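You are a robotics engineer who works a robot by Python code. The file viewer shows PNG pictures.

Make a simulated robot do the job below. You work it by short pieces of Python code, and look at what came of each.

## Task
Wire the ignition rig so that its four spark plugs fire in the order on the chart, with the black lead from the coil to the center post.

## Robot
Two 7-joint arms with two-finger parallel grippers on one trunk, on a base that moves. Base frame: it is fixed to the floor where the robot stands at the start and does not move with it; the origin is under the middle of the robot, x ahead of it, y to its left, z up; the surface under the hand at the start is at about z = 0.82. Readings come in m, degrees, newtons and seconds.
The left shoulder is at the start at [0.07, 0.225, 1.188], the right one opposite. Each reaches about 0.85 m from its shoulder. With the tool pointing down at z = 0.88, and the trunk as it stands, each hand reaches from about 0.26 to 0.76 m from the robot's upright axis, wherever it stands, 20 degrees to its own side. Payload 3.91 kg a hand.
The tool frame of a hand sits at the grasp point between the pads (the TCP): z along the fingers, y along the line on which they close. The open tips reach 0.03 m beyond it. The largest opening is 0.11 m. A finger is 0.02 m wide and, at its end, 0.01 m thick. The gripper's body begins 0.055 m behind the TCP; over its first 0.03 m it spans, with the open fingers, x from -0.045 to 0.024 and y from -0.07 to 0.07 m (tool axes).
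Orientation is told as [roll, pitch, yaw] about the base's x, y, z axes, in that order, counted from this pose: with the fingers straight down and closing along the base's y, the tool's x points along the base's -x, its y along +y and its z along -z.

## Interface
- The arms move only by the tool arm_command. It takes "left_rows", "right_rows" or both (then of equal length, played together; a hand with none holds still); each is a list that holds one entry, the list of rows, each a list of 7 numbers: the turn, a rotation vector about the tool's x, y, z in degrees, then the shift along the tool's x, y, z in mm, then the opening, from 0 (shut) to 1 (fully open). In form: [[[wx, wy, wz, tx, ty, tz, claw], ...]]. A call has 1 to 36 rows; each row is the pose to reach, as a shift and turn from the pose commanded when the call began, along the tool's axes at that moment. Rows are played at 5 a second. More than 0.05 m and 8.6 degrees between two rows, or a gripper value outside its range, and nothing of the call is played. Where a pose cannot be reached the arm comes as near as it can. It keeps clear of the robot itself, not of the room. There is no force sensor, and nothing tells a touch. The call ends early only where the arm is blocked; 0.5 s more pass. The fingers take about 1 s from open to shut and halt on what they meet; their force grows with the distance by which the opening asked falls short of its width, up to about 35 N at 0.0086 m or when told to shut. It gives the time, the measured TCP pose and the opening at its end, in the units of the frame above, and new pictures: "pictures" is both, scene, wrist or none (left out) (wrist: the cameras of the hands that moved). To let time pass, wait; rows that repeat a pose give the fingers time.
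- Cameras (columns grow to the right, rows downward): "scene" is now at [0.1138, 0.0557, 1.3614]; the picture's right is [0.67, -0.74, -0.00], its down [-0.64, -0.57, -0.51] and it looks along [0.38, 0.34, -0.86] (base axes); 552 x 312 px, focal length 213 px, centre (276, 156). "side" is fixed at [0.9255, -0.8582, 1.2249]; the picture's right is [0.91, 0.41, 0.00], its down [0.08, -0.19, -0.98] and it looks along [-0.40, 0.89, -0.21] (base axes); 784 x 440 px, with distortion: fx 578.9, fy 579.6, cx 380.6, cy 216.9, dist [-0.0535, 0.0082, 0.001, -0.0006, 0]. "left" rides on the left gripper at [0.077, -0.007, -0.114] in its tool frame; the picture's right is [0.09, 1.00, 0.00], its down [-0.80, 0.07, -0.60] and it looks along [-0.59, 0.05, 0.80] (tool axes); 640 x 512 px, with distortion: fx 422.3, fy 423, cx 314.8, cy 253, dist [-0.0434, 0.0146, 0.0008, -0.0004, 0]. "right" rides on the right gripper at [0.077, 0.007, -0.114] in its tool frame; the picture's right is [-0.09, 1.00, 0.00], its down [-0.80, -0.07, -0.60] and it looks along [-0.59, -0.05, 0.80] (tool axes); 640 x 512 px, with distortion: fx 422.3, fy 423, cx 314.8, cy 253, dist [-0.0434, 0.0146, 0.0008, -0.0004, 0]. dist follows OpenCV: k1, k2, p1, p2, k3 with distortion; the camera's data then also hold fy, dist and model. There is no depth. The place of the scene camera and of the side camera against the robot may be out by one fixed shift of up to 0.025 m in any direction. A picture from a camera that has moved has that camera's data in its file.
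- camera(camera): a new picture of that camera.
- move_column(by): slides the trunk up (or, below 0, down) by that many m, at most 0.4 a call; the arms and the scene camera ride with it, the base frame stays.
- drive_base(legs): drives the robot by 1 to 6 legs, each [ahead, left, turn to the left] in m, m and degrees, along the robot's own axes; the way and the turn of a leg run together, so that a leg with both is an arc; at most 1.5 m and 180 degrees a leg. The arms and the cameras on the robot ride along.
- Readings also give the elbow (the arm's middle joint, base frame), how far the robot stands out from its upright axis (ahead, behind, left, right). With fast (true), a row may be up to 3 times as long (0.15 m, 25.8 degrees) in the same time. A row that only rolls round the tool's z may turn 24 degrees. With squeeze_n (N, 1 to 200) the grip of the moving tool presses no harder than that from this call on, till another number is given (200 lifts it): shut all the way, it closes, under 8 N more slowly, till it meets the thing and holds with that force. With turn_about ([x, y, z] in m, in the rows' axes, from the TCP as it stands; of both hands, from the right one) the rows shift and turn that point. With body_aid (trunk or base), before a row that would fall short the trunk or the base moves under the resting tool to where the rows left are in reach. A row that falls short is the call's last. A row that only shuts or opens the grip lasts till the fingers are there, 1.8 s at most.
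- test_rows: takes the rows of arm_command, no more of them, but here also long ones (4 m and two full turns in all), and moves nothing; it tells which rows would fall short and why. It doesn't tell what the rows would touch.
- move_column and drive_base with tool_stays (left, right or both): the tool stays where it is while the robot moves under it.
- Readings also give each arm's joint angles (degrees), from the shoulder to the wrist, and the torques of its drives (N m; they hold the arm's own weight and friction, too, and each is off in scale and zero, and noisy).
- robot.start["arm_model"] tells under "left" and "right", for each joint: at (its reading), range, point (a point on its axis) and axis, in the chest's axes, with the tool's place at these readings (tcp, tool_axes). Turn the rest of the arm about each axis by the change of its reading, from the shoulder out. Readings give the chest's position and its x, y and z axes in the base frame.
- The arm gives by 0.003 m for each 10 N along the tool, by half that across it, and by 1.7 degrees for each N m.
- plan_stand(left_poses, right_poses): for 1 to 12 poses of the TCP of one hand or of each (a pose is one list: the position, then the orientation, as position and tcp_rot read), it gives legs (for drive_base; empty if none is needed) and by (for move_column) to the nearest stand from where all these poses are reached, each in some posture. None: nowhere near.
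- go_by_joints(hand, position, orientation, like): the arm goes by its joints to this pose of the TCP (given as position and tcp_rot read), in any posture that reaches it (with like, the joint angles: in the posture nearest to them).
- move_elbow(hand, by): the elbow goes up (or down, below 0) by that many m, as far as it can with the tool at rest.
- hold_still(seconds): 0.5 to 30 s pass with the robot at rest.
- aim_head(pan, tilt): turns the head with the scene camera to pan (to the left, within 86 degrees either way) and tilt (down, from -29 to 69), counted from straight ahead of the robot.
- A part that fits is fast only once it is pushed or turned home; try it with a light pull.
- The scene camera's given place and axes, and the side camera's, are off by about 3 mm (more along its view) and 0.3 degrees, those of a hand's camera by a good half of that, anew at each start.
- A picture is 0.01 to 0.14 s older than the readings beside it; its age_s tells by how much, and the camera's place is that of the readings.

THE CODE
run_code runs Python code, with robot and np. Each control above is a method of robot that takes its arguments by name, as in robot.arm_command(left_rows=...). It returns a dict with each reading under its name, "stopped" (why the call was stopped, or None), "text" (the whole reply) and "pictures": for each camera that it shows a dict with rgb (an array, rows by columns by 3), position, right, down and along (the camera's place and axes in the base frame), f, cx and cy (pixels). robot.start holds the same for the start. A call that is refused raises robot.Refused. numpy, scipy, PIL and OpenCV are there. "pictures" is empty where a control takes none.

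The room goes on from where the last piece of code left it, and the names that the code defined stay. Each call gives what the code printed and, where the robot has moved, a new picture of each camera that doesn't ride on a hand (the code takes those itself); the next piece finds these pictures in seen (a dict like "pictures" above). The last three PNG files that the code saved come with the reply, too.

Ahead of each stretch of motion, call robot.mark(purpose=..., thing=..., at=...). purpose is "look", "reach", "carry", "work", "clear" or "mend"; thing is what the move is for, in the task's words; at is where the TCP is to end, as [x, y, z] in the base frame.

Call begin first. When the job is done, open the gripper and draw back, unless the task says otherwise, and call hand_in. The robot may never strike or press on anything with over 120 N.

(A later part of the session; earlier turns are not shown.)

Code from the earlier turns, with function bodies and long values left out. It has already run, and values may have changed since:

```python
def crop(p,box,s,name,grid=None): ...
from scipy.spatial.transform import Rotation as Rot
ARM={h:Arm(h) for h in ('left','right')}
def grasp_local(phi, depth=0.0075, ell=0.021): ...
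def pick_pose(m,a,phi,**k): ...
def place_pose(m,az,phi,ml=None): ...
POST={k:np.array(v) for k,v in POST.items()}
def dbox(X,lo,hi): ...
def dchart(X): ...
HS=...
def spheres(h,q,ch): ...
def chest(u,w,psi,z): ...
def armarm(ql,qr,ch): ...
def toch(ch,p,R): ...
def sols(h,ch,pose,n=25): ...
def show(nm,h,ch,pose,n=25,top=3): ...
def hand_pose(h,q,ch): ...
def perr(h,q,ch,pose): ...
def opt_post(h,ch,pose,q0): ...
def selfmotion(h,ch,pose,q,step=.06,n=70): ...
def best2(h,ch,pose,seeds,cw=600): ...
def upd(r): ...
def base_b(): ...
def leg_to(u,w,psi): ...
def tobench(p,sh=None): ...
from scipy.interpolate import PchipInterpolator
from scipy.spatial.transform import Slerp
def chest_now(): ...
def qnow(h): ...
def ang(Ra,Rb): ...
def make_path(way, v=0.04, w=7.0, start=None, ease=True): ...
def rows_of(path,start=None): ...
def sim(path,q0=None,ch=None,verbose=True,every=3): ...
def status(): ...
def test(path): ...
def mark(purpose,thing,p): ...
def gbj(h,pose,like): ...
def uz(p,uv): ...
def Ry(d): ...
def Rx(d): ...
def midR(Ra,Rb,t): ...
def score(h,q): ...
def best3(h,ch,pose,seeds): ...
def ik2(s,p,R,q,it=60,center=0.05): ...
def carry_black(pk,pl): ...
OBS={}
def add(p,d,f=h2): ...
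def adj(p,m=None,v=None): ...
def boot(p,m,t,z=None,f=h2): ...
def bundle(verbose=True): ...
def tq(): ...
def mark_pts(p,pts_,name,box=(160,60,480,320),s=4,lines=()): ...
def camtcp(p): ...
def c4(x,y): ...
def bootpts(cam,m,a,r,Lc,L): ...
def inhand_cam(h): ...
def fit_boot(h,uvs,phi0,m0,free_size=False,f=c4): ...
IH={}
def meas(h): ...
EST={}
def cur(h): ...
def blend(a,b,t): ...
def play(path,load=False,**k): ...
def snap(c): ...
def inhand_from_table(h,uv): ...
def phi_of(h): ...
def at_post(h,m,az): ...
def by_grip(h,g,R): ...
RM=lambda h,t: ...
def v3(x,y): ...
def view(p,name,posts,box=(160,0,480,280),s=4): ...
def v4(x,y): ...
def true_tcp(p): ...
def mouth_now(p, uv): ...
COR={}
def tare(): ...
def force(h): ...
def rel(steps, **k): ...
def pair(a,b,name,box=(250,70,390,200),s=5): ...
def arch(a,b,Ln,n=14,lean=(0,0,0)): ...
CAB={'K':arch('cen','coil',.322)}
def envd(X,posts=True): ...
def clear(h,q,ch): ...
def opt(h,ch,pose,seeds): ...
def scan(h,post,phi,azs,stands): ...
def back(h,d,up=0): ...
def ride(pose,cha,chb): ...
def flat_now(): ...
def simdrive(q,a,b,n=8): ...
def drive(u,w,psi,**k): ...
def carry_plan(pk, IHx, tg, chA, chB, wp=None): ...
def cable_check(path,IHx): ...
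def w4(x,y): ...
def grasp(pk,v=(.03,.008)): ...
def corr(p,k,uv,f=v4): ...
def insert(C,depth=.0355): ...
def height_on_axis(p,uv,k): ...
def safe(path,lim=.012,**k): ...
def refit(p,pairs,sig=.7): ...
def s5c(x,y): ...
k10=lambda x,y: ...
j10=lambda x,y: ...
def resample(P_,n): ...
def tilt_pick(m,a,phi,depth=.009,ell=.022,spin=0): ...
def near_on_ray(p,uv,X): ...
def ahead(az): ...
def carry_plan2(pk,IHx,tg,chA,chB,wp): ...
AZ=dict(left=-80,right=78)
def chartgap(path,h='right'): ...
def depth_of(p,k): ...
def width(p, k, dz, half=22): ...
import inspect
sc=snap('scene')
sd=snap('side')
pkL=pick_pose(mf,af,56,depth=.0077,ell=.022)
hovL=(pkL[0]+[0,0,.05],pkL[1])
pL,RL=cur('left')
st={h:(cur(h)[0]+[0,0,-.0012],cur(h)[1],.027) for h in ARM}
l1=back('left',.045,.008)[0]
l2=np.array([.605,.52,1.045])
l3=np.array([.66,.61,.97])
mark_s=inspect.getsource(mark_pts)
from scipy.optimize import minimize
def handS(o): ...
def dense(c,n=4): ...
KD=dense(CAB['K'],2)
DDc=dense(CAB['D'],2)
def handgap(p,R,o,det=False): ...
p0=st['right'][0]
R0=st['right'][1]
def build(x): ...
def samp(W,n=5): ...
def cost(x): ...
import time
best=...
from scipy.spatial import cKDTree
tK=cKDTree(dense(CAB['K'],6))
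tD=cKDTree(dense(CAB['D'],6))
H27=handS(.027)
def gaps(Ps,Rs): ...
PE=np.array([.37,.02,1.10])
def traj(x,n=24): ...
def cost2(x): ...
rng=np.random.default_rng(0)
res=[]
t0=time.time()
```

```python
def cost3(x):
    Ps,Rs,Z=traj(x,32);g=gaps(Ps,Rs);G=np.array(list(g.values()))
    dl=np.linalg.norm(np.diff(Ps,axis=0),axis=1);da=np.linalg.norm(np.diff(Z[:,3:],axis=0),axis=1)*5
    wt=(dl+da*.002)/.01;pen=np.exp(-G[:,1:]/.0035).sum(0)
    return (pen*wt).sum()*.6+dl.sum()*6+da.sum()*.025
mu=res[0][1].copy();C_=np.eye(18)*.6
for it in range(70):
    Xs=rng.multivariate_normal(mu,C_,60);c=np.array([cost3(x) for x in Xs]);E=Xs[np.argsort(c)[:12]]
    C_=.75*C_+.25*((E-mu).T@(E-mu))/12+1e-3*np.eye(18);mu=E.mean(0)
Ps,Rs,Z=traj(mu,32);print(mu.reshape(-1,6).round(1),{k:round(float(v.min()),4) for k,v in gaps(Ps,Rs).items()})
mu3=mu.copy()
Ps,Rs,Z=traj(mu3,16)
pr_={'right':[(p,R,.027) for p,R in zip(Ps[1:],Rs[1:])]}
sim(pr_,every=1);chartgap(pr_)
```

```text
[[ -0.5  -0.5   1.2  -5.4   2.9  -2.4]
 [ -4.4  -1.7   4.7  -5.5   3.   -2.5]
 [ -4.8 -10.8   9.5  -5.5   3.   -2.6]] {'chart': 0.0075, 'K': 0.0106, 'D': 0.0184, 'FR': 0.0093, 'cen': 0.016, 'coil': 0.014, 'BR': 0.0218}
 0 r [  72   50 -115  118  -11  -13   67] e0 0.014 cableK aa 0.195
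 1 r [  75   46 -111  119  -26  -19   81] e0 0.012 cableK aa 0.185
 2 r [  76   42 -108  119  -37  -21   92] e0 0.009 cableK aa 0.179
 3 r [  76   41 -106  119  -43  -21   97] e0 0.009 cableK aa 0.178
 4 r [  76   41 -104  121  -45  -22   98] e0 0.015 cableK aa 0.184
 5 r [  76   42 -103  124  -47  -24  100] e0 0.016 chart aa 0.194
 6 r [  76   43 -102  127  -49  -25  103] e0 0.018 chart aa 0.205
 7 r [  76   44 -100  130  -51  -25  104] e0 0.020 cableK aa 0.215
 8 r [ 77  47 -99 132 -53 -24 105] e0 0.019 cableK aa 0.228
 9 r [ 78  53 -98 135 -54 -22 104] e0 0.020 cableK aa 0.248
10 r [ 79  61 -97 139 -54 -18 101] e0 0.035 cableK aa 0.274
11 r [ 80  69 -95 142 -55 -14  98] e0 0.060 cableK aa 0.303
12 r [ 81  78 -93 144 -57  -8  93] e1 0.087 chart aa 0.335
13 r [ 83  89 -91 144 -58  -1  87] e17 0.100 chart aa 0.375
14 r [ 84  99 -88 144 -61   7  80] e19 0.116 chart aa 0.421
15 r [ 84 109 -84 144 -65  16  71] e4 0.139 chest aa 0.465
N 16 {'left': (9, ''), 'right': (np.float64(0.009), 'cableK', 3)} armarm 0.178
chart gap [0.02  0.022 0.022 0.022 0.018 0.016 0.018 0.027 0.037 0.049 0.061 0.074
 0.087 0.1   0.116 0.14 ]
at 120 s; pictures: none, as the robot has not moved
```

```python
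def resample(Ps,Rs,N,w=None):
    dl=np.linalg.norm(np.diff(Ps,axis=0),axis=1);da=np.array([ang(a,b) for a,b in zip(Rs,Rs[1:])])
    c=np.maximum(dl/.04,da/7.5)*(1 if w is None else w);t=np.r_[0,np.cumsum(c)]
    wt=np.ones(N);wt[0]=.55;wt[-1]=.45;s=np.minimum(np.cumsum(wt)/wt.sum()*t[-1],t[-1])
    return np.stack([np.interp(s,t,Ps[:,i]) for i in range(3)],1),Slerp(t,Rot.from_matrix(Rs))(s).as_matrix()
PE=np.array([.43,-.02,1.04])
mu4=mu3.copy().reshape(-1,6);mu4[2,:3]=[-4.4,-11,8];mu4=mu4.ravel()
Ps,Rs,Z=traj(mu4,64);H27=handS(.032);print({k:round(float(v.min()),4) for k,v in gaps(Ps,Rs).items()})
stL={'left':st['left'][:2]+(.032,)}
pathL=make_path({'left':[(l1,RL,.032),(l2,midR(RL,pkL[1],.25),.038),(l3,midR(RL,pkL[1],.8),.038),hovL+(.038,)]},v=[.025,.04,.04,.035],w=8,start=stL)
N=len(pathL['left']);wv=np.where(np.arange(64)<40,1.5,1.)
P2,R2=resample(Ps,Rs,N,wv)
path={'left':pathL['left'],'right':[(p,R,.032) for p,R in zip(P2,R2)]}
sim(path,every=1);chartgap(path);test(path)
print({k:v.round(3) for k,v in gaps(P2,R2).items() if k in('chart','K','FR')})
```

```text
{'chart': 0.0075, 'K': 0.0107, 'D': 0.0199, 'FR': 0.0118, 'cen': 0.0159, 'coil': 0.014, 'BR': 0.0194}
 0 l [ 61  45 -77  78 -48  26  36] e0 0.039 p1 r [  68   52 -117  116   -1   -5   57] e0 0.014 cableK aa 0.214
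 1 l [ 62  49 -76  81 -50  27  37] e0 0.059 p1 r [  68   51 -114  117   -7  -10   62] e0 0.014 cableK aa 0.225
 2 l [ 66  50 -78  81 -53  28  33] e0 0.078 p1 r [  69   50 -111  118  -14  -14   67] e0 0.014 cableK aa 0.240
 3 l [ 72  51 -82  80 -57  29  25] e0 0.099 p1 r [  69   49 -108  119  -21  -17   72] e0 0.013 cableK aa 0.258
 4 l [ 77  52 -86  79 -60  29  18] e0 0.119 p1 r [  70   47 -106  119  -28  -19   79] e0 0.012 cableK aa 0.277
 5 l [ 82  52 -90  78 -62  28  10] e0 0.106 stand r [  71   44 -104  119  -36  -21   86] e0 0.010 cableK aa 0.292
 6 l [ 85  51 -94  77 -63  26   3] e0 0.095 stand r [  72   42 -101  118  -44  -22   94] e0 0.008 cableK aa 0.297
 7 l [ 88  51 -97  77 -63  24  -4] e0 0.088 stand r [  73   42 -100  123  -48  -24   99] e0 0.016 chart aa 0.312
 8 l [  89   51 -100   77  -62   21  -10] e0 0.084 stand r [ 74  44 -99 128 -51 -26 103] e0 0.020 cableK aa 0.330
 9 l [  90   50 -103   77  -60   17  -17] e0 0.084 stand r [ 75  49 -97 132 -54 -24 104] e0 0.017 cableK aa 0.353
10 l [  90   50 -104   77  -58   14  -23] e0 0.086 stand r [ 76  56 -96 136 -54 -21 101] e0 0.021 cableK aa 0.384
11 l [  90   50 -106   77  -55    9  -30] e0 0.090 stand r [ 76  66 -95 139 -54 -17  96] e0 0.044 cableK aa 0.415
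12 l [  89   50 -107   77  -52    5  -37] e0 0.096 stand r [ 76  75 -94 140 -53 -11  89] e0 0.063 chart aa 0.445
13 l [  87   49 -108   77  -48    1  -44] e0 0.103 stand r [ 76  84 -93 139 -53  -6  82] e0 0.067 chart aa 0.478
14 l [  85   49 -109   75  -43   -3  -51] e0 0.102 stand r [ 76  90 -92 137 -54   0  75] e0 0.072 chart aa 0.510
15 l [  82   47 -109   72  -37   -6  -60] e0 0.090 block r [ 76  95 -91 133 -55   6  69] e0 0.082 chart aa 0.522
16 l [  78   43 -110   66  -30   -7  -68] e0 0.066 block r [ 75  98 -89 129 -56  10  63] e0 0.103 chart aa 0.518
17 l [  76   42 -110   63  -27   -8  -73] e0 0.058 block r [ 74  99 -88 126 -57  13  60] e0 0.115 chart aa 0.517
N 18 {'left': (np.float64(0.039), 'p1', 0), 'right': (np.float64(0.008), 'cableK', 6)} armarm 0.214
chart gap [0.021 0.02  0.02  0.021 0.022 0.024 0.022 0.016 0.022 0.038 0.048 0.058
 0.063 0.067 0.072 0.082 0.103 0.115]
every row is in reach
{'chart': array([0.009, 0.008, 0.008, 0.009, 0.011, 0.013, 0.015, 0.01 , 0.017,
       0.017, 0.018, 0.022, 0.026, 0.033, 0.041, 0.051, 0.071, 0.083]), 'K': array([0.012, 0.014, 0.016, 0.015, 0.014, 0.012, 0.011, 0.011, 0.014,
       0.012, 0.018, 0.04 , 0.042, 0.058, 0.087, 0.117, 0.148, 0.163]), 'FR': array([0.012, 0.012, 0.013, 0.013, 0.014, 0.014, 0.016, 0.017, 0.033,
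       0.055, 0.083, 0.119, 0.151, 0.184, 0.218, 0.253, 0.288, 0.305])}
at 120 s; pictures: scene, side
```

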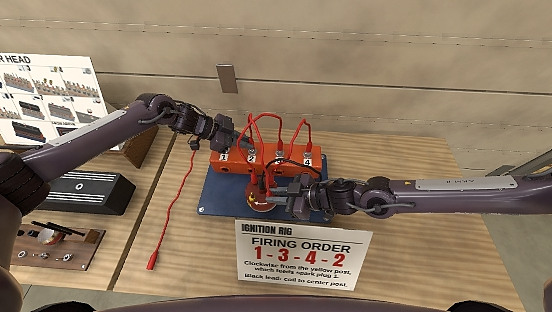

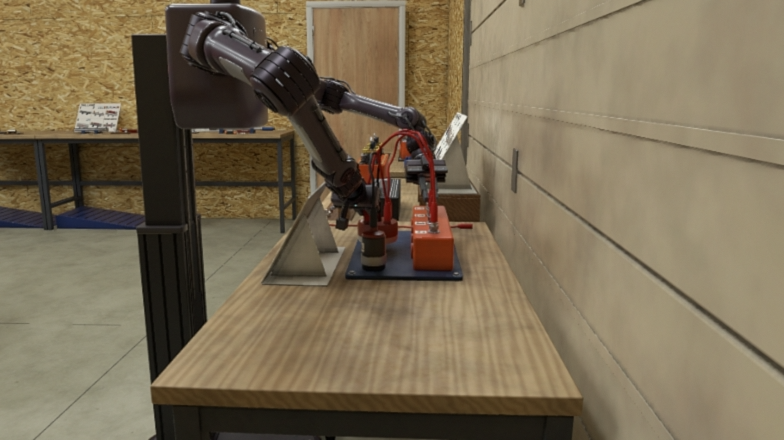

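```python
mark('clear','let go of the boots on plug 2 and the cap',cur('right')[0])
rel({h:[([0,0,-.0012],.032)] for h in ARM},load=True)
pl3=snap('left');pr3=snap('right')
mark('reach','far boot of the last red lead',hovL[0])
safe(path,.005)
e1=snap('left')
pair(pl3,pr3,'a.png',(240,80,400,300),4)
crop(e1,(160,20,480,300),4,'b.png')
```

```text
left err mm [ 1.1 -1.1  1.5] deg 94.36
right err mm [ 0.2 -2.   0.6] deg 94.4
t 120.7 stopped None base [0.055 0.267 4.374] chest z 1.335
left [0.6026 0.405  0.973 ] open 0.0314 q [60.1, 43.6, -76.9, 76.9, -47.4, 24.8, 36.2] elbow [0.3  0.7  1.22]
right [0.4354 0.287  0.9479] open 0.0313 q [68.9, 52.1, -119.3, 115.3, 2.8, -2.3, 55.4] elbow [ 0.34 -0.16  1.25]
{'left': [17.3, 2.48, 7.66, 2.44, 0.74, 0.55, -0.15], 'right': [10.51, 2.29, 6.47, 4.13, 1.41, 0.5, 0.07]}
least clearance 0.008 ('right', 6, 'cableK')
left err mm [ 0.7  0.1 -0.1] deg 94.39
right err mm [ 0.7 -4.3  1. ] deg 94.66
t 124.9 stopped None base [0.055 0.267 4.374] chest z 1.333
left [0.7096 0.6258 0.9017] open 0.0377 q [77.4, 41.3, -112.8, 63.8, -25.9, -7.6, -70.4] elbow [0.32 0.7  1.27]
right [ 0.4302 -0.0215  1.0404] open 0.0313 q [92.3, 99.8, -103.9, 125.7, -60.6, 12.1, 58.1] elbow [ 0.13 -0.26  1.33]
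{'left': [18.89, 2.15, 6.84, -1.09, 0.97, -0.36, -0.07], 'right': [5.25, 0.22, 7.26, 0.59, 0.6, 0.29, 0.08]}
at 125 s; pictures: scene, side, a.png, b.png
```

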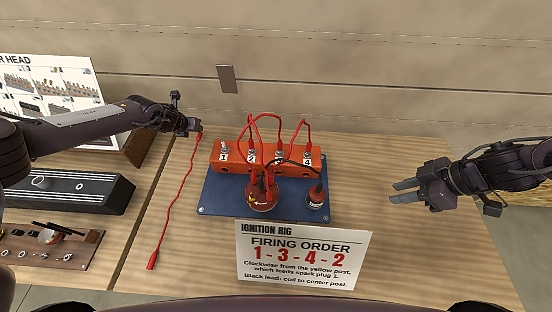

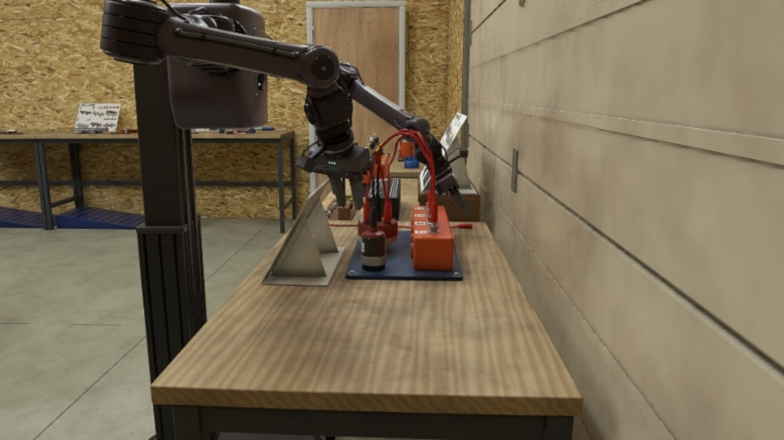

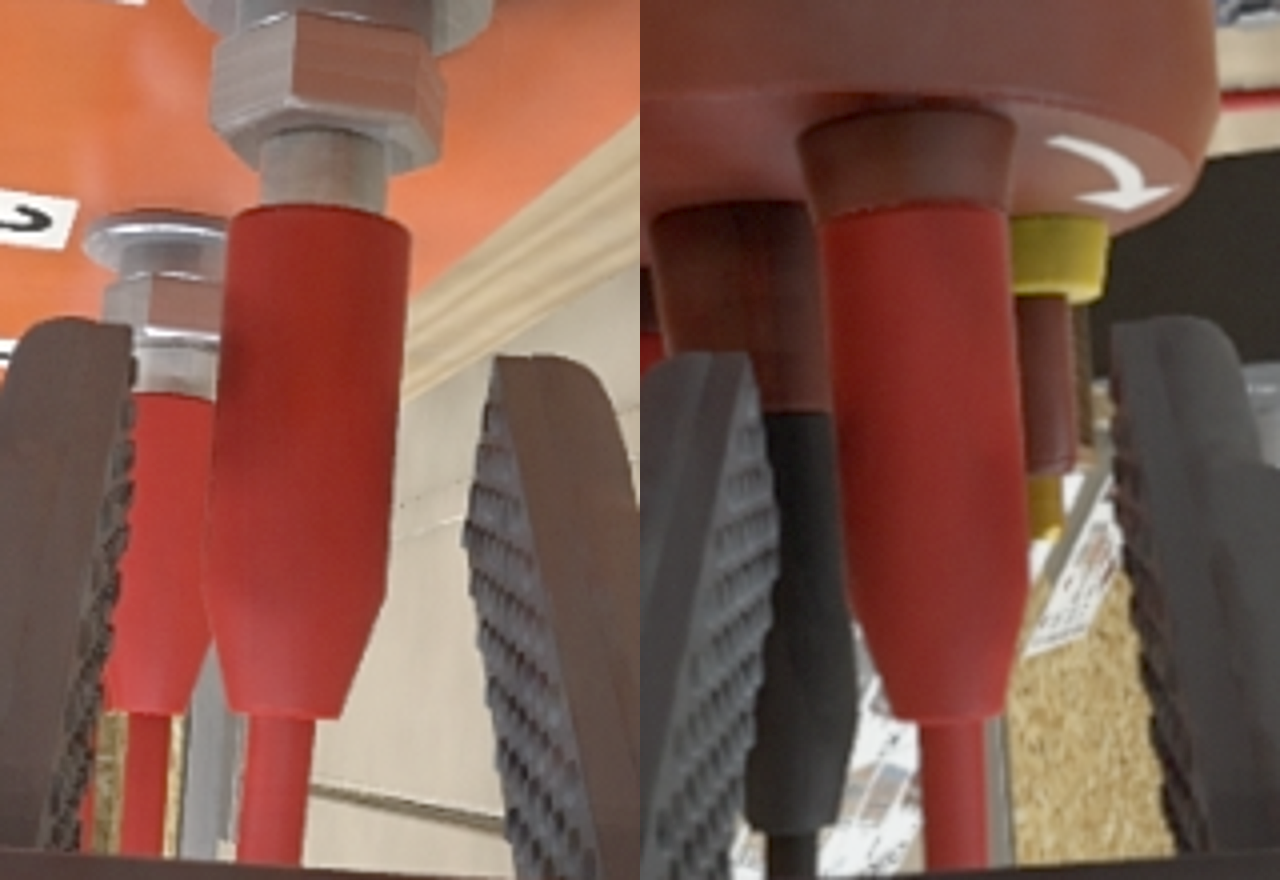

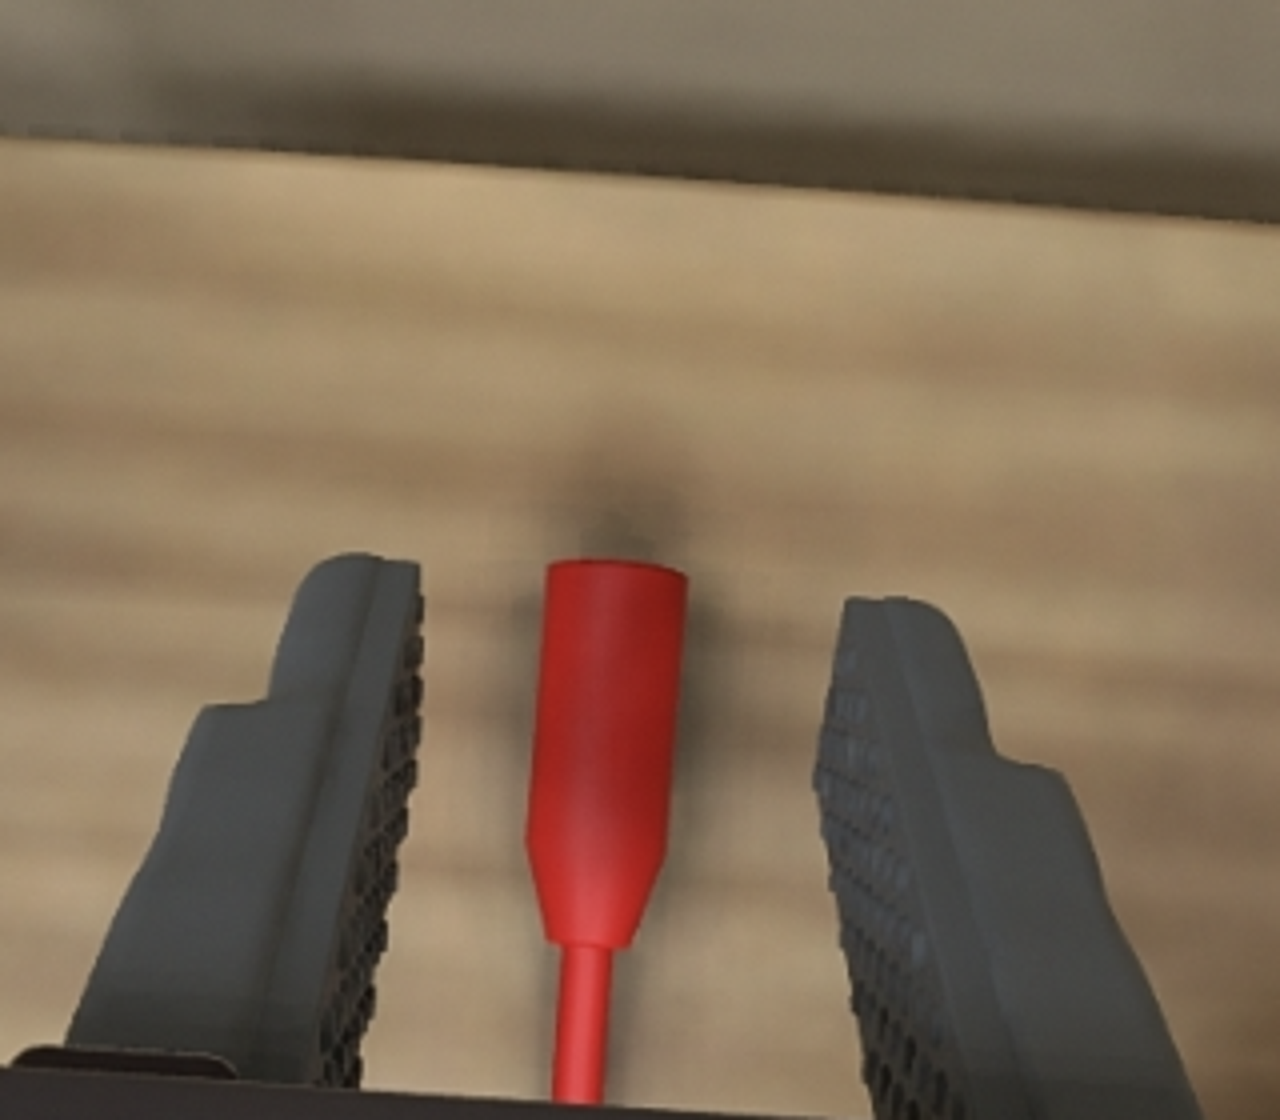

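```python
import types,builtins
used={}
def names(co):
    out=set(co.co_names)
    for k in co.co_consts:
        if isinstance(k,types.CodeType): out|=names(k)
    return out
mine={'p0','R0','Z','Ps','Rs','N','q','st','res','s','c','E','C_','Xs','mu','best','build','samp','cost','dense','gaps','traj','PE','P2','R2','RR_','RL','pL','pR','sc','sd','e1','l1','l2','l3','r1','r2','r3','pl','pr','f','h','t0','time','x0','it','wv','way','path','resample','rng','KD','tK','tD','H27','handS','mf','af','p','R','pr_','names','used','mine'}
for n,fn in list(globals().items()):
    if isinstance(fn,types.FunctionType) and fn.__globals__ is globals():
        u=names(fn.__code__)&mine
        if u: print(n,u)
```

```text
Rtool {'R0'}
rpy_of {'R0'}
sols {'rng'}
ik2 {'rng'}
RM {'pl'}
handgap {'handS', 'KD'}
build {'p0', 'R0'}
cost {'samp', 'build'}
gaps {'H27', 'tD', 'tK'}
traj {'PE', 'R0', 'p0'}
cost2 {'gaps', 'traj'}
cost3 {'gaps', 'traj'}
names {'names'}
at 125 s; pictures: none, as the robot has not moved
```

```python
R0=np.diag([-1.,1,-1])
for h in ARM:
    x=path[h][-1];m=meas(h);print(h,(m[0]-x[0])*1000,ang(m[1],x[1]));EST[h]=blend(x[:2],m,.35)
e1=snap('left');print(ang(e1['tcp'][1],meas('left')[1]))
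mf,af=boot(e1,(617,570),(589,941),f=w4)
```

```text
left [ 0.6797  0.0979 -0.0631] 0.2641608205149494
right [ 0.6764 -4.2874  1.    ] 0.371598291845
0.08412303262778384
boot [0.7442 0.6249 0.829 ] [0.6985 0.6259 0.829 ] len 0.0457 dir -1.3
at 125 s; pictures: none, as the robot has not moved
```

```python
pk={'left':pick_pose(mf,af,56,depth=.0077,ell=.022)}
mark('reach','far boot of the last red lead',pk['left'][0])
grasp(pk)
e2=snap('left');crop(e2,(160,20,480,300),4,'a.png')
```

```text
left err mm [ 0.1 -1.3 -1.2] deg 0.31
t 126.5 stopped None base [0.055 0.267 4.374] chest z 1.334
left [0.7106 0.6251 0.8514] open 0.0155 q [71.3, 35.8, -114.4, 54.1, -19.9, -4.6, -71.0] elbow [0.34 0.67 1.25]
right [ 0.4302 -0.0215  1.0404] open 0.0313 q [95.4, 99.9, -106.7, 125.6, -61.1, 11.8, 57.9] elbow [ 0.13 -0.25  1.32]
{'left': [18.51, 1.97, 5.71, -1.95, 1.02, -0.25, -0.11], 'right': [4.91, -0.01, 7.09, 0.74, 0.69, 0.24, 0.01]}
at 127 s; pictures: scene, side, a.png
```

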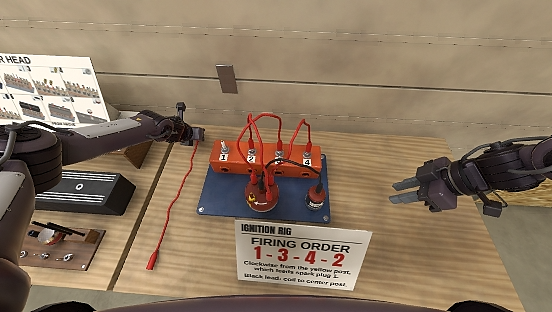

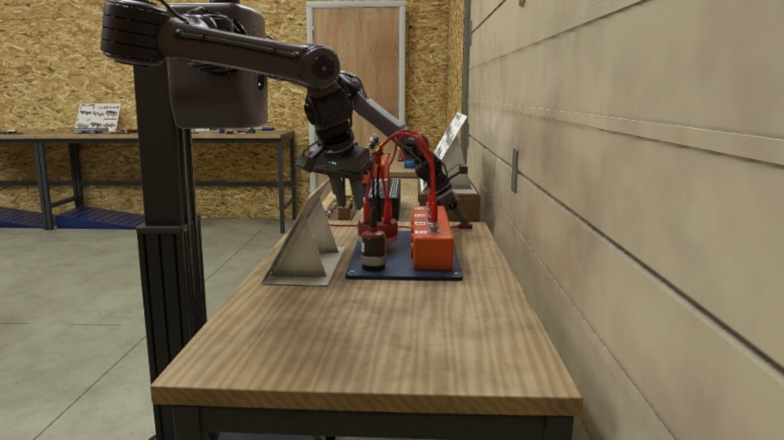

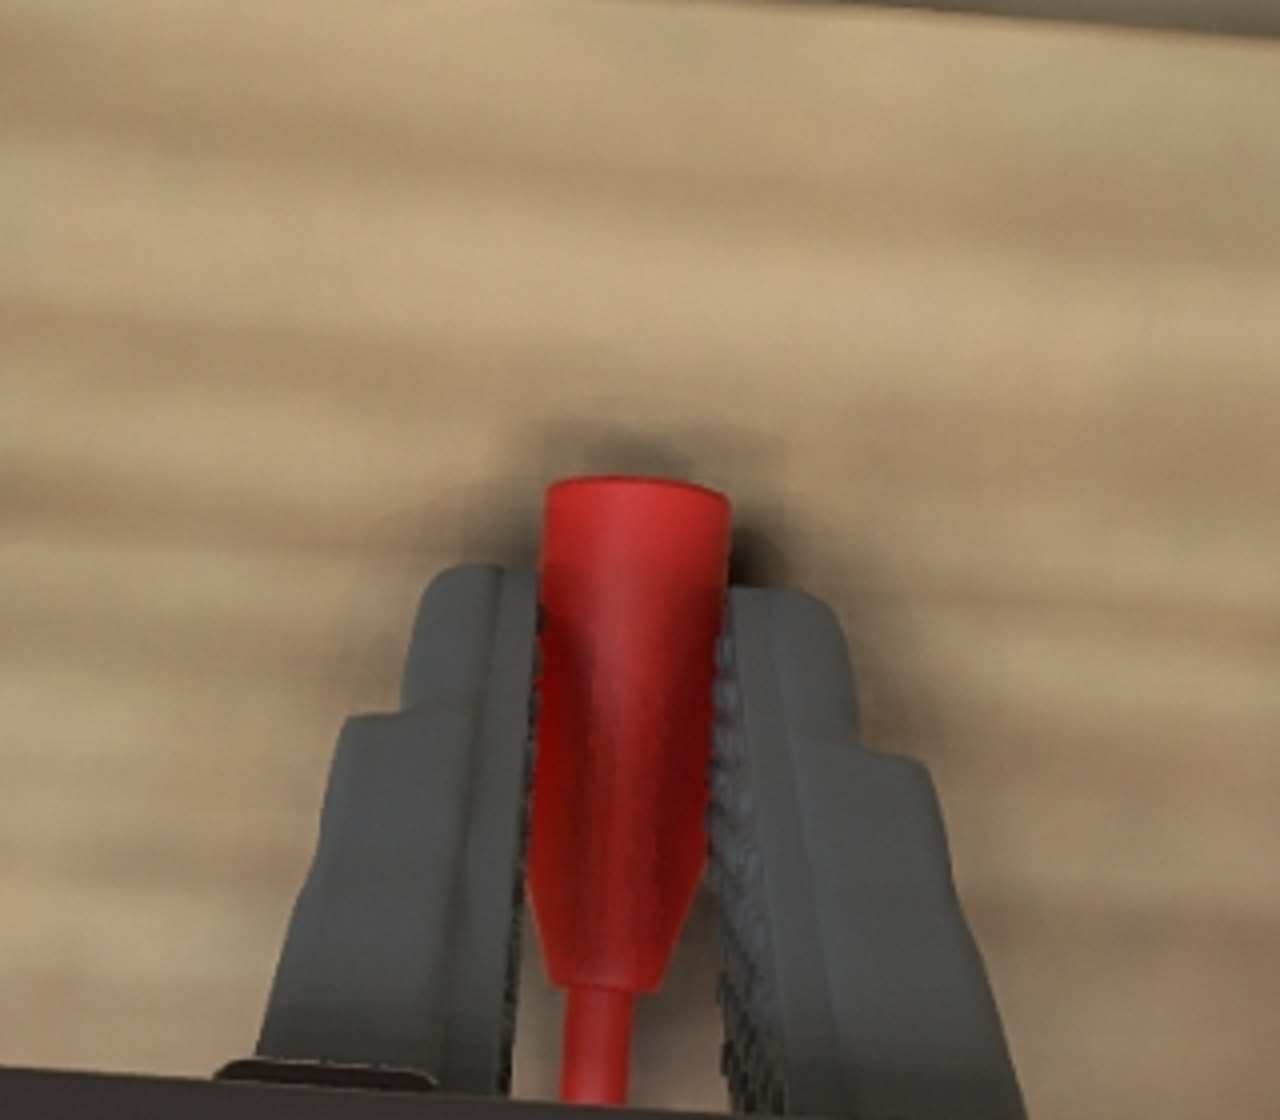

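```python
h='left';IH[h]=inhand_from_table(h,w4(639,495))
AZ[h]=-88
hv=at_post(h,POST['p1']+[0,0,.012],AZ[h]);Ra=cur(h)[1]
g0=cur(h)[0]+Ra@(IH[h][0]-.022*IH[h][1]);print(g0,hv[0],ang(Ra,hv[1]))
way={h:[by_grip(h,g0+[-.002,0,.035],midR(Ra,hv[1],.06))+(0,),by_grip(h,[.69,.60,.94],midR(Ra,hv[1],.40))+(0,),by_grip(h,[.645,.535,1.012],midR(Ra,hv[1],.8))+(0,),
        at_post(h,POST['p1']+[0,.004,.026],AZ[h])+(0,),hv+(0,)]}
path=make_path(way,v=[.025,.04,.04,.03,.012],w=7.5)
sim(path,every=1)
nt=np.array([.283,.635,.829])
print([round(float(np.linalg.norm(p+R@(IH[h][0]-.046*IH[h][1])-nt)),3) for p,R,o in path[h]])
test(path)
```

```text
left mouth in hand [ 0.015  -0.0002  0.0371] phi 56.0
[0.7219 0.6251 0.829 ] [0.6069 0.4989 1.0106] 121.98876291803353
 0 l [  72   37 -111   54  -24   -4  -70] e0 0.044 block aa 0.510
 1 l [  74   38 -107   55  -32   -2  -67] e0 0.060 block aa 0.511
 2 l [  76   37 -104   53  -40    2  -63] e0 0.064 wall aa 0.511
 3 l [  77   37 -101   51  -47    5  -60] e0 0.060 wall aa 0.509
 4 l [ 78  35 -98  48 -53   9 -56] e0 0.058 wall aa 0.508
 5 l [ 79  34 -97  44 -58  14 -52] e0 0.058 wall aa 0.506
 6 l [ 80  32 -97  39 -63  19 -49] e0 0.060 wall aa 0.503
 7 l [ 81  30 -98  35 -67  25 -45] e0 0.060 stand aa 0.499
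 8 l [  83   28 -101   31  -71   32  -41] e0 0.055 stand aa 0.497
 9 l [  84   27 -104   29  -73   40  -36] e0 0.052 stand aa 0.495
10 l [  86   27 -107   31  -73   46  -29] e0 0.052 stand aa 0.496
11 l [  86   29 -107   34  -73   50  -22] e0 0.055 stand aa 0.499
12 l [  85   32 -105   38  -72   52  -14] e0 0.060 stand aa 0.503
13 l [ 83  36 -98  45 -71  50  -5] e0 0.070 stand aa 0.509
14 l [ 78  42 -90  55 -68  47   5] e0 0.082 stand aa 0.516
15 l [ 73  45 -84  61 -65  46  15] e0 0.091 stand aa 0.521
16 l [ 71  45 -84  61 -62  47  18] e0 0.094 stand aa 0.520
17 l [ 71  45 -86  61 -60  47  18] e0 0.091 p1 aa 0.520
N 18 {'left': (np.float64(0.044), 'block', 0), 'right': (9, '')} armarm 0.495
[0.415, 0.415, 0.414, 0.413, 0.411, 0.41, 0.41, 0.411, 0.414, 0.418, 0.421, 0.424, 0.424, 0.421, 0.416, 0.415, 0.413, 0.41]
every row is in reach
at 127 s; pictures: scene, side
```

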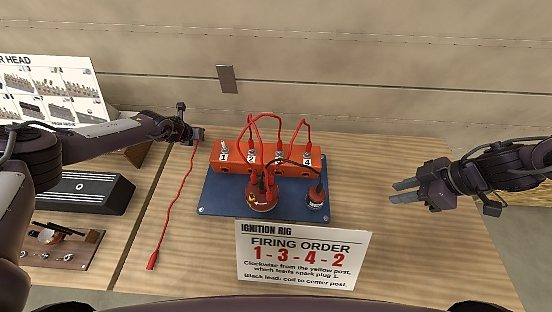

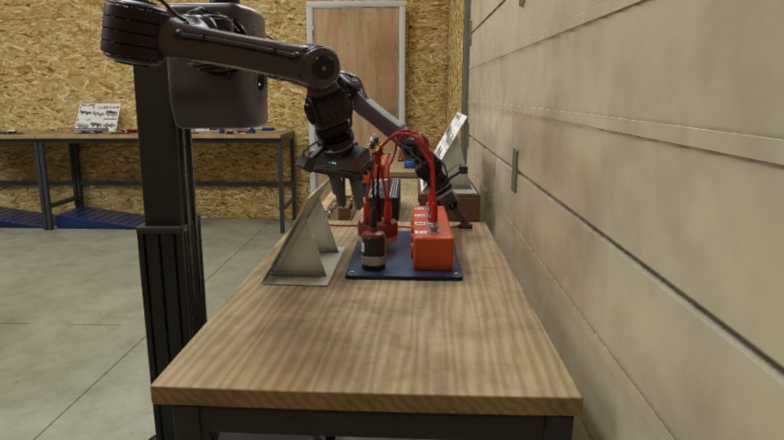

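```python
mark('carry','boot of the last red lead to plug 1',hv[0])
safe(path)
e3=snap('left');view(e3,'a.png',['p1'])
sc=snap('scene');sd=snap('side')
crop(sc,(130,90,280,270),6,'b.png');crop(sd,(300,110,480,270),6,'c.png')
```

```text
least clearance 0.044 ('left', 0, 'block')
left err mm [1.3 0.3 1.1] deg 0.4
t 131.3 stopped None base [0.055 0.267 4.374] chest z 1.334
left [0.6074 0.499  1.011 ] open 0.0154 q [68.6, 44.3, -79.8, 59.8, -65.0, 44.0, 15.2] elbow [0.31 0.71 1.26]
right [ 0.4302 -0.0215  1.0404] open 0.0313 q [100.1, 100.1, -111.1, 125.4, -61.9, 11.4, 57.6] elbow [ 0.13 -0.25  1.32]
{'left': [18.41, 2.6, 6.91, 1.15, 0.23, 0.73, -0.11], 'right': [5.0, -0.71, 7.04, 0.89, 0.7, 0.23, 0.02]}
at 132 s; pictures: scene, side, a.png, b.png, c.png
```

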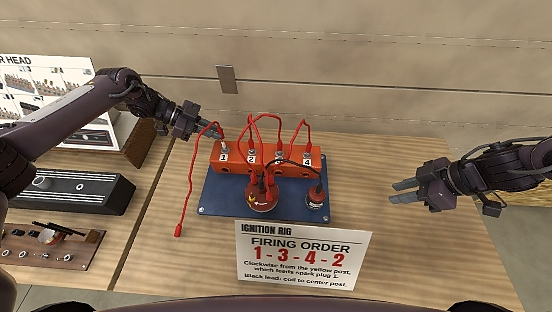

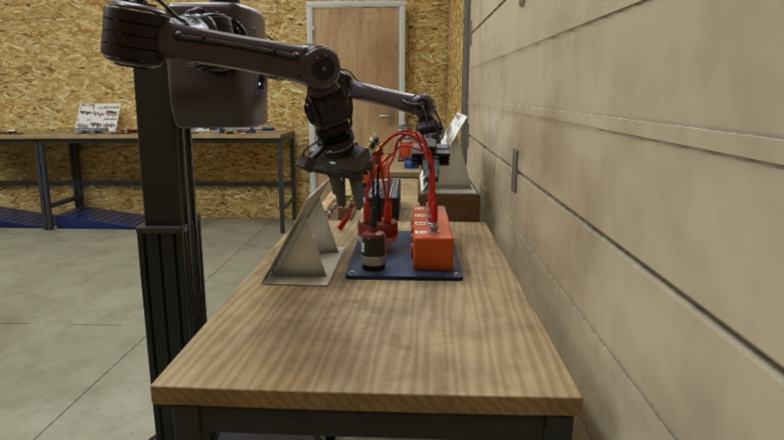

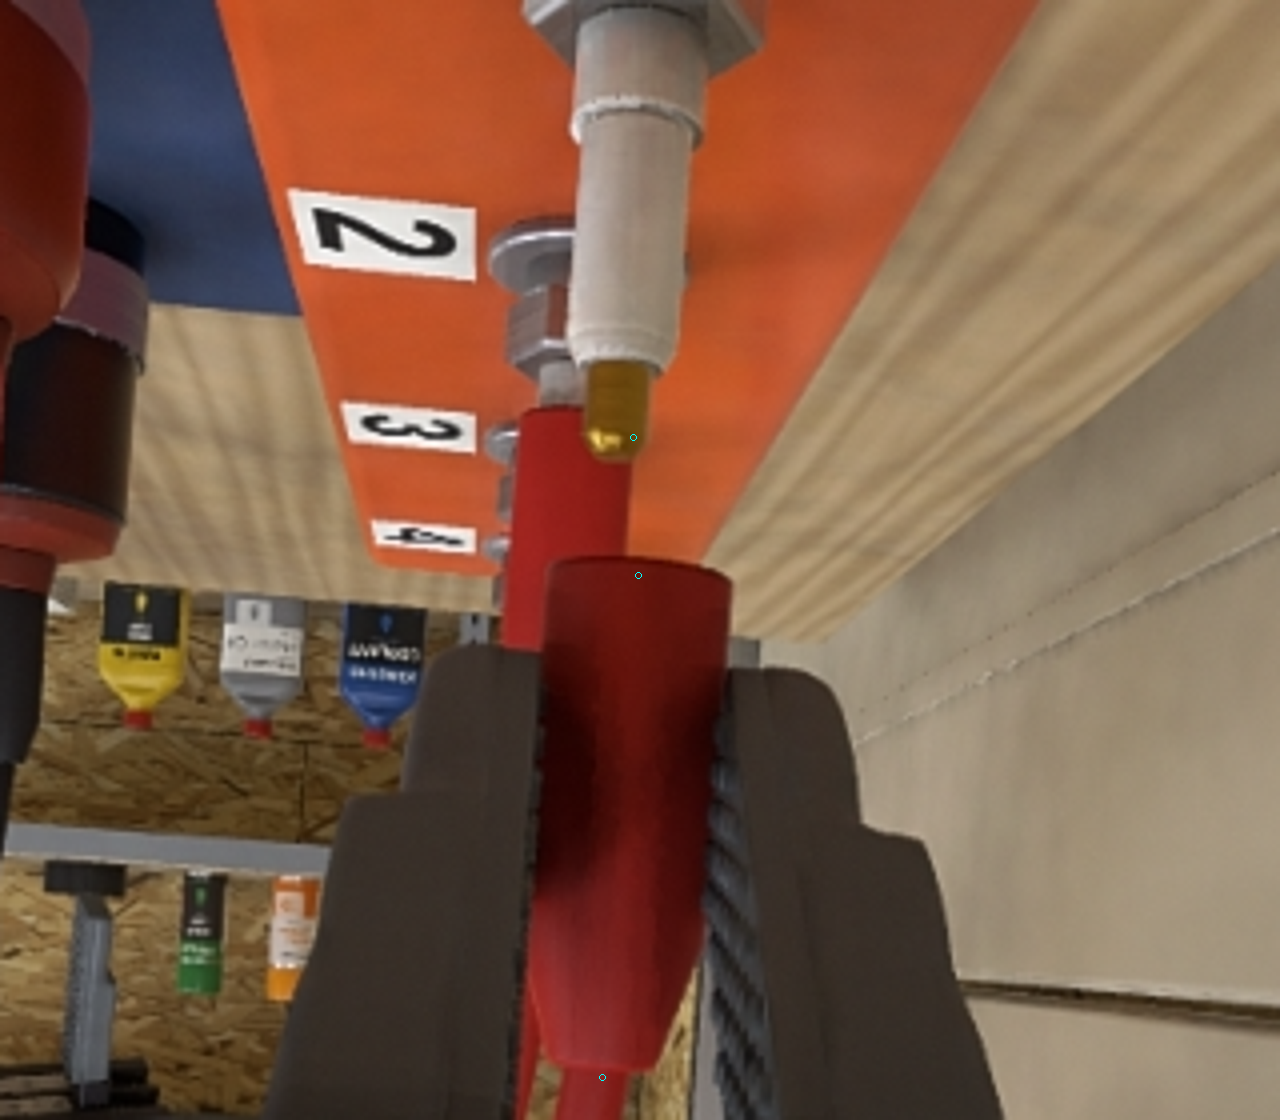

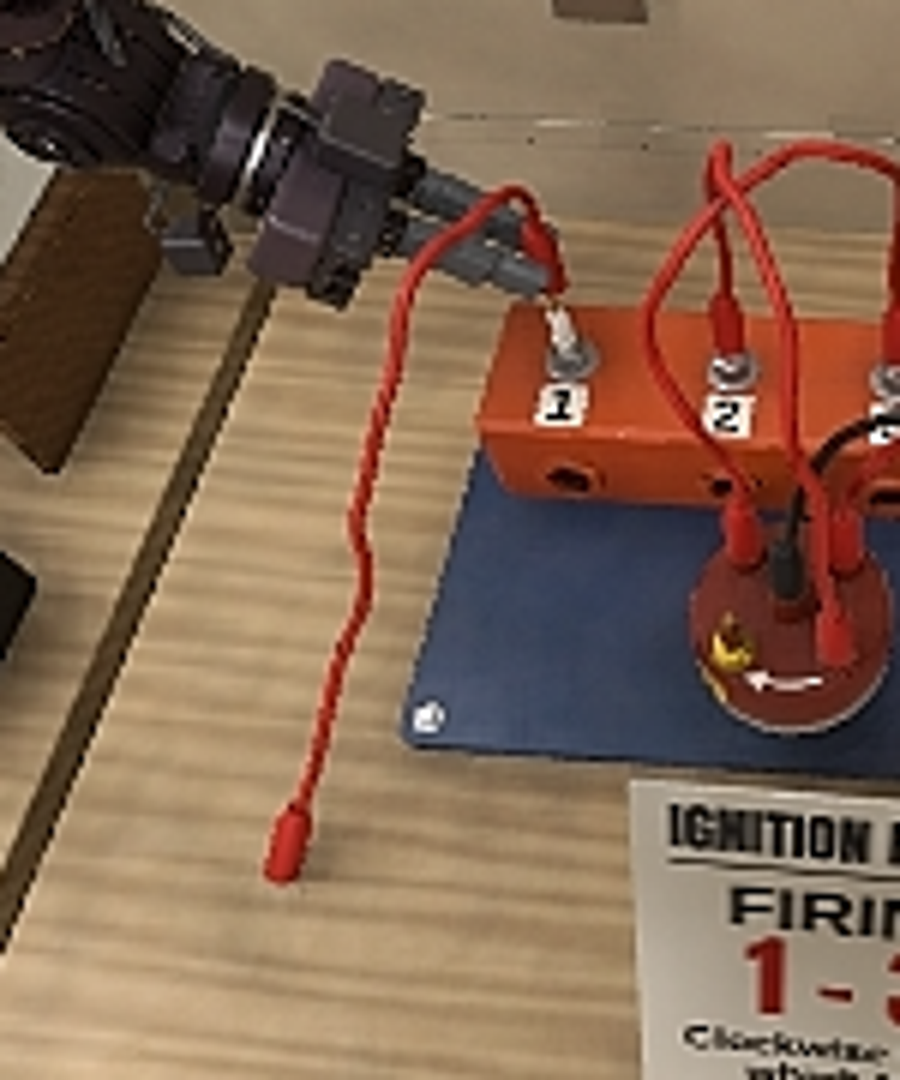

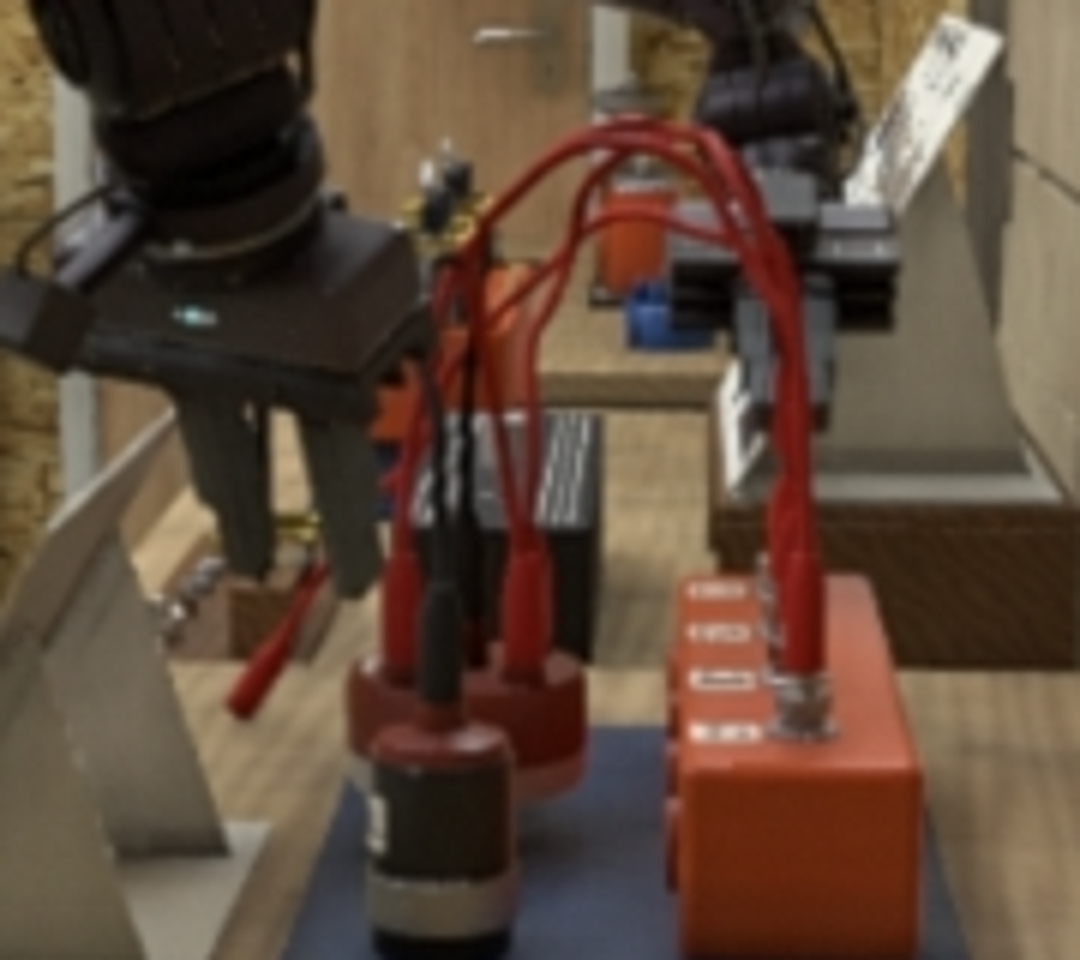

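```python
crop(e3,(290,70,350,150),14,'a.png')
add(e3,{'p1':(615,433)},v4)
MOUNT,V,XB=bundle(False)
for k in POST:
    if k in XB: print(k,((XB[k]-POST[k])*1000).round(1),end=' ');POST[k]=XB[k]
print()
corr(e3,'p1',(638.5,575))
print(len(OBS['p1']))
```

```text
p1 [-0.4 -0.2  0. ] p2 [-0.2  0.   0. ] p3 [-0.1 -0.  -0. ] p4 [-0.1 -0.  -0. ] coil [-0. -0.  0.] cen [-0.1 -0.1  0. ] BR [-0.1 -0.   0. ] BL [-0.1 -0.1  0. ] FR [-0.1 -0.1  0. ] FL [-0.1 -0.1  0. ] 
left post-mouth mm [ -3.   -0.4 -13. ] axis [-0.0011  0.0031 -1.    ] ml shift [-0. -0. -0.] view shift [ 1.1 -0.   0.2]
8
at 132 s; pictures: a.png
```

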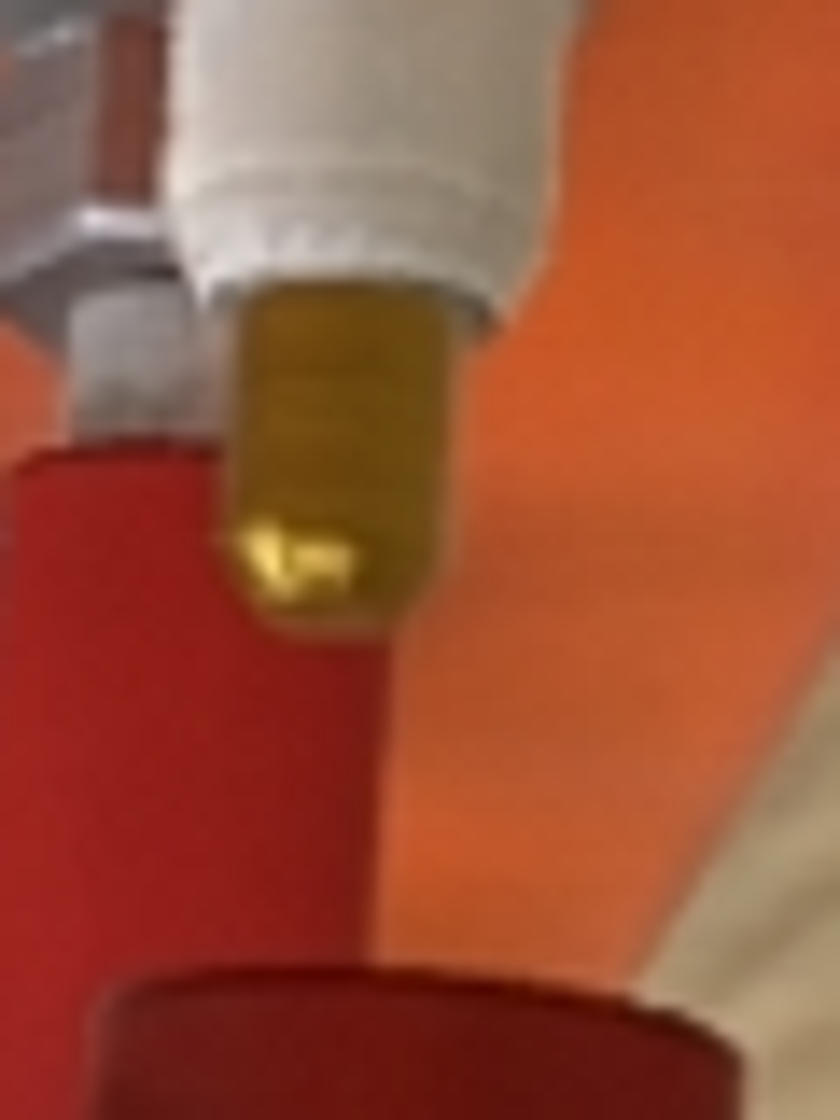

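```python
mark('work','press the boot onto plug 1',cur('left')[0]+COR['left']+[0,0,-.036])
insert({'left': COR['left']-.0007*ahead(AZ['left'])}, .0365)
e4=snap('left');view(e4,'a.png',['p1'])
```

```text
left err mm [2.1 0.3 8. ] deg 0.88
t 134.1 stopped None base [0.055 0.267 4.374] chest z 1.336
left [0.6044 0.4993 0.9615] open 0.0154 q [66.0, 40.3, -83.1, 52.3, -62.3, 47.4, 10.8] elbow [0.31 0.69 1.24]
right [ 0.4302 -0.0215  1.0404] open 0.0313 q [100.1, 99.8, -111.2, 125.1, -61.7, 11.4, 57.6] elbow [ 0.13 -0.26  1.32]
{'left': [11.15, 2.39, 1.11, -0.52, 0.06, -1.91, -0.18], 'right': [5.08, -0.73, 7.1, 1.01, 0.71, 0.26, 0.03]}
left force by hand N [  1.9  -0.5 -17. ]
at 134 s; pictures: scene, side, a.png
```

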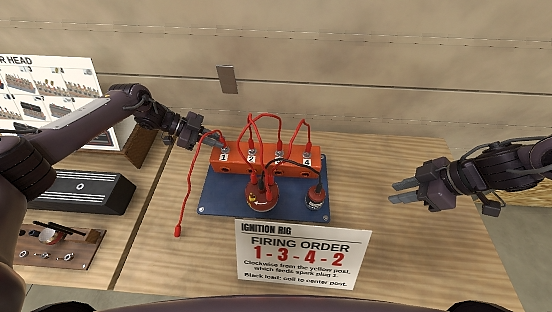

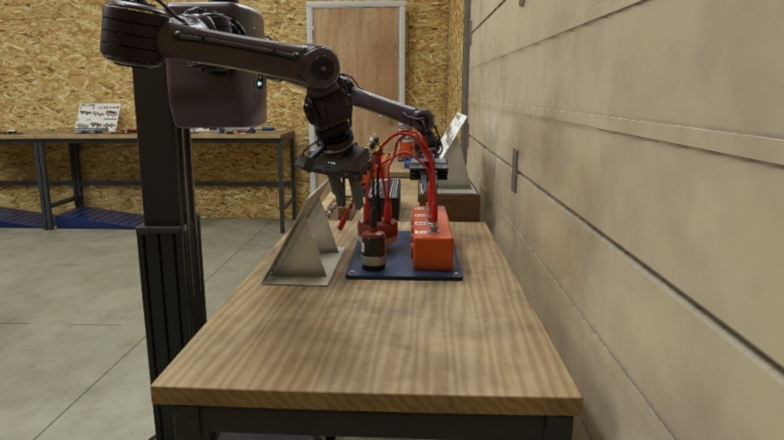

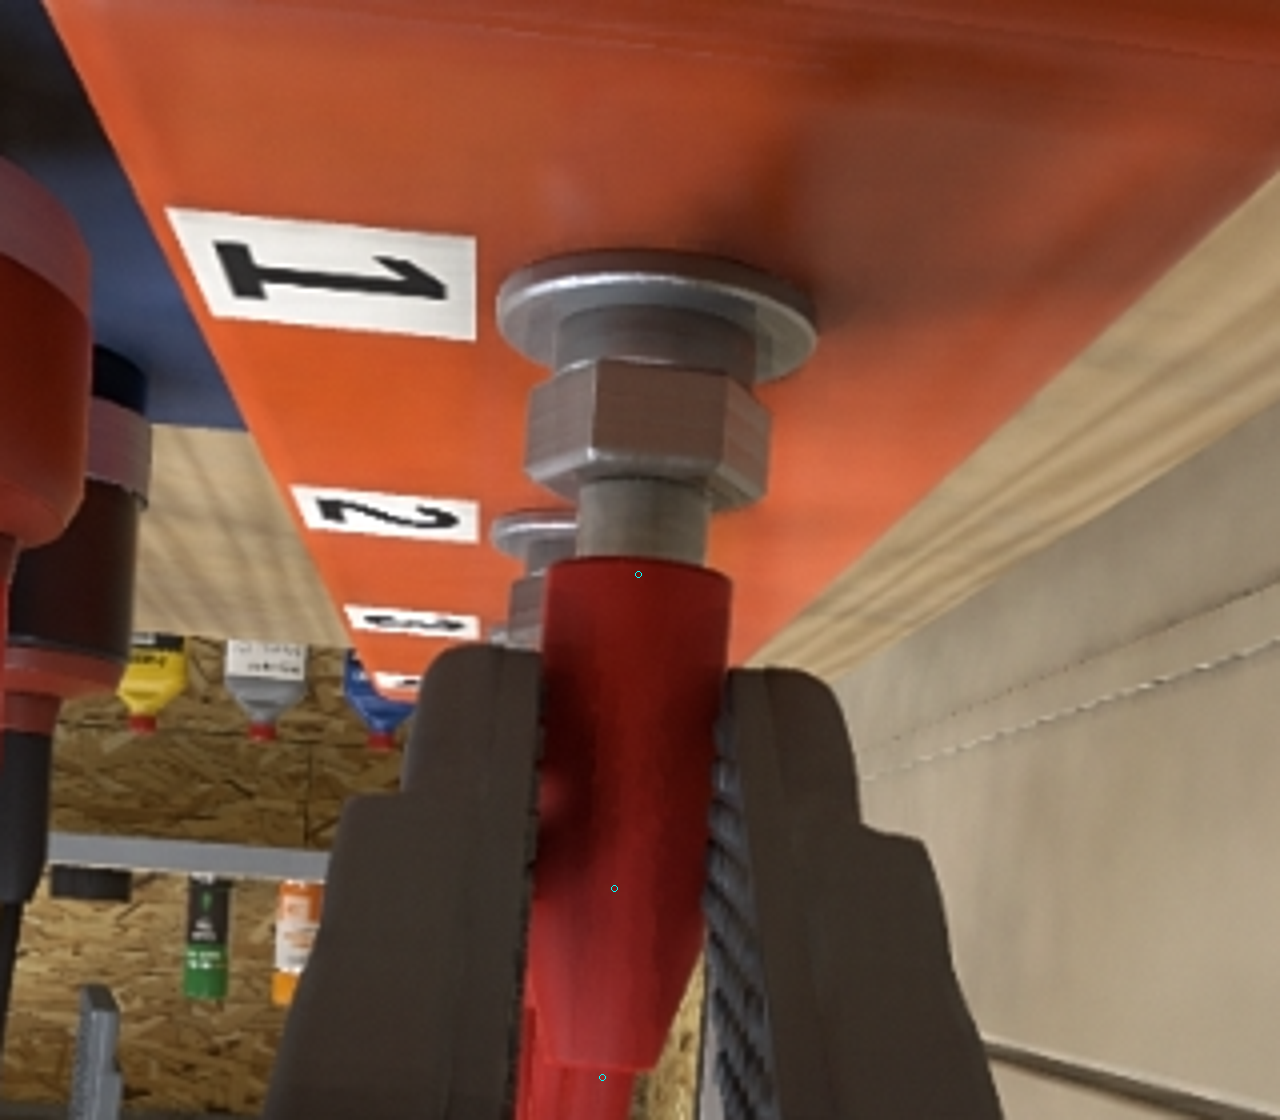

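```python
mark('work','check the boot on plug 1 with a light pull',cur('left')[0]+[0,0,.01])
rel({'left':[([0,0,.005],0),([0,0,.0102],0)]},load=True);force('left')
e5=snap('left');pair(e4,e5,'a.png',(240,80,400,300),4)
sc=snap('scene');sd=snap('side')
crop(sc,(130,90,280,270),6,'b.png');crop(sd,(320,190,380,240),16,'c.png')
```

```text
left err mm [ 2.1  0.1 -1.9] deg 0.36
t 134.7 stopped None base [0.055 0.267 4.374] chest z 1.334
left [0.6044 0.4993 0.9717] open 0.0154 q [65.6, 41.5, -82.0, 54.5, -62.3, 45.6, 11.7] elbow [0.31 0.69 1.24]
right [ 0.4302 -0.0215  1.0404] open 0.0313 q [100.1, 100.0, -111.1, 125.3, -61.9, 11.4, 57.6] elbow [ 0.13 -0.25  1.32]
{'left': [19.27, 5.02, 7.64, 0.92, 0.05, 0.92, -0.06], 'right': [5.2, -0.58, 7.29, 1.08, 0.61, 0.22, -0.02]}
left force by hand N [-1.4  3.   3.2]
at 135 s; pictures: scene, side, a.png, b.png, c.png
```

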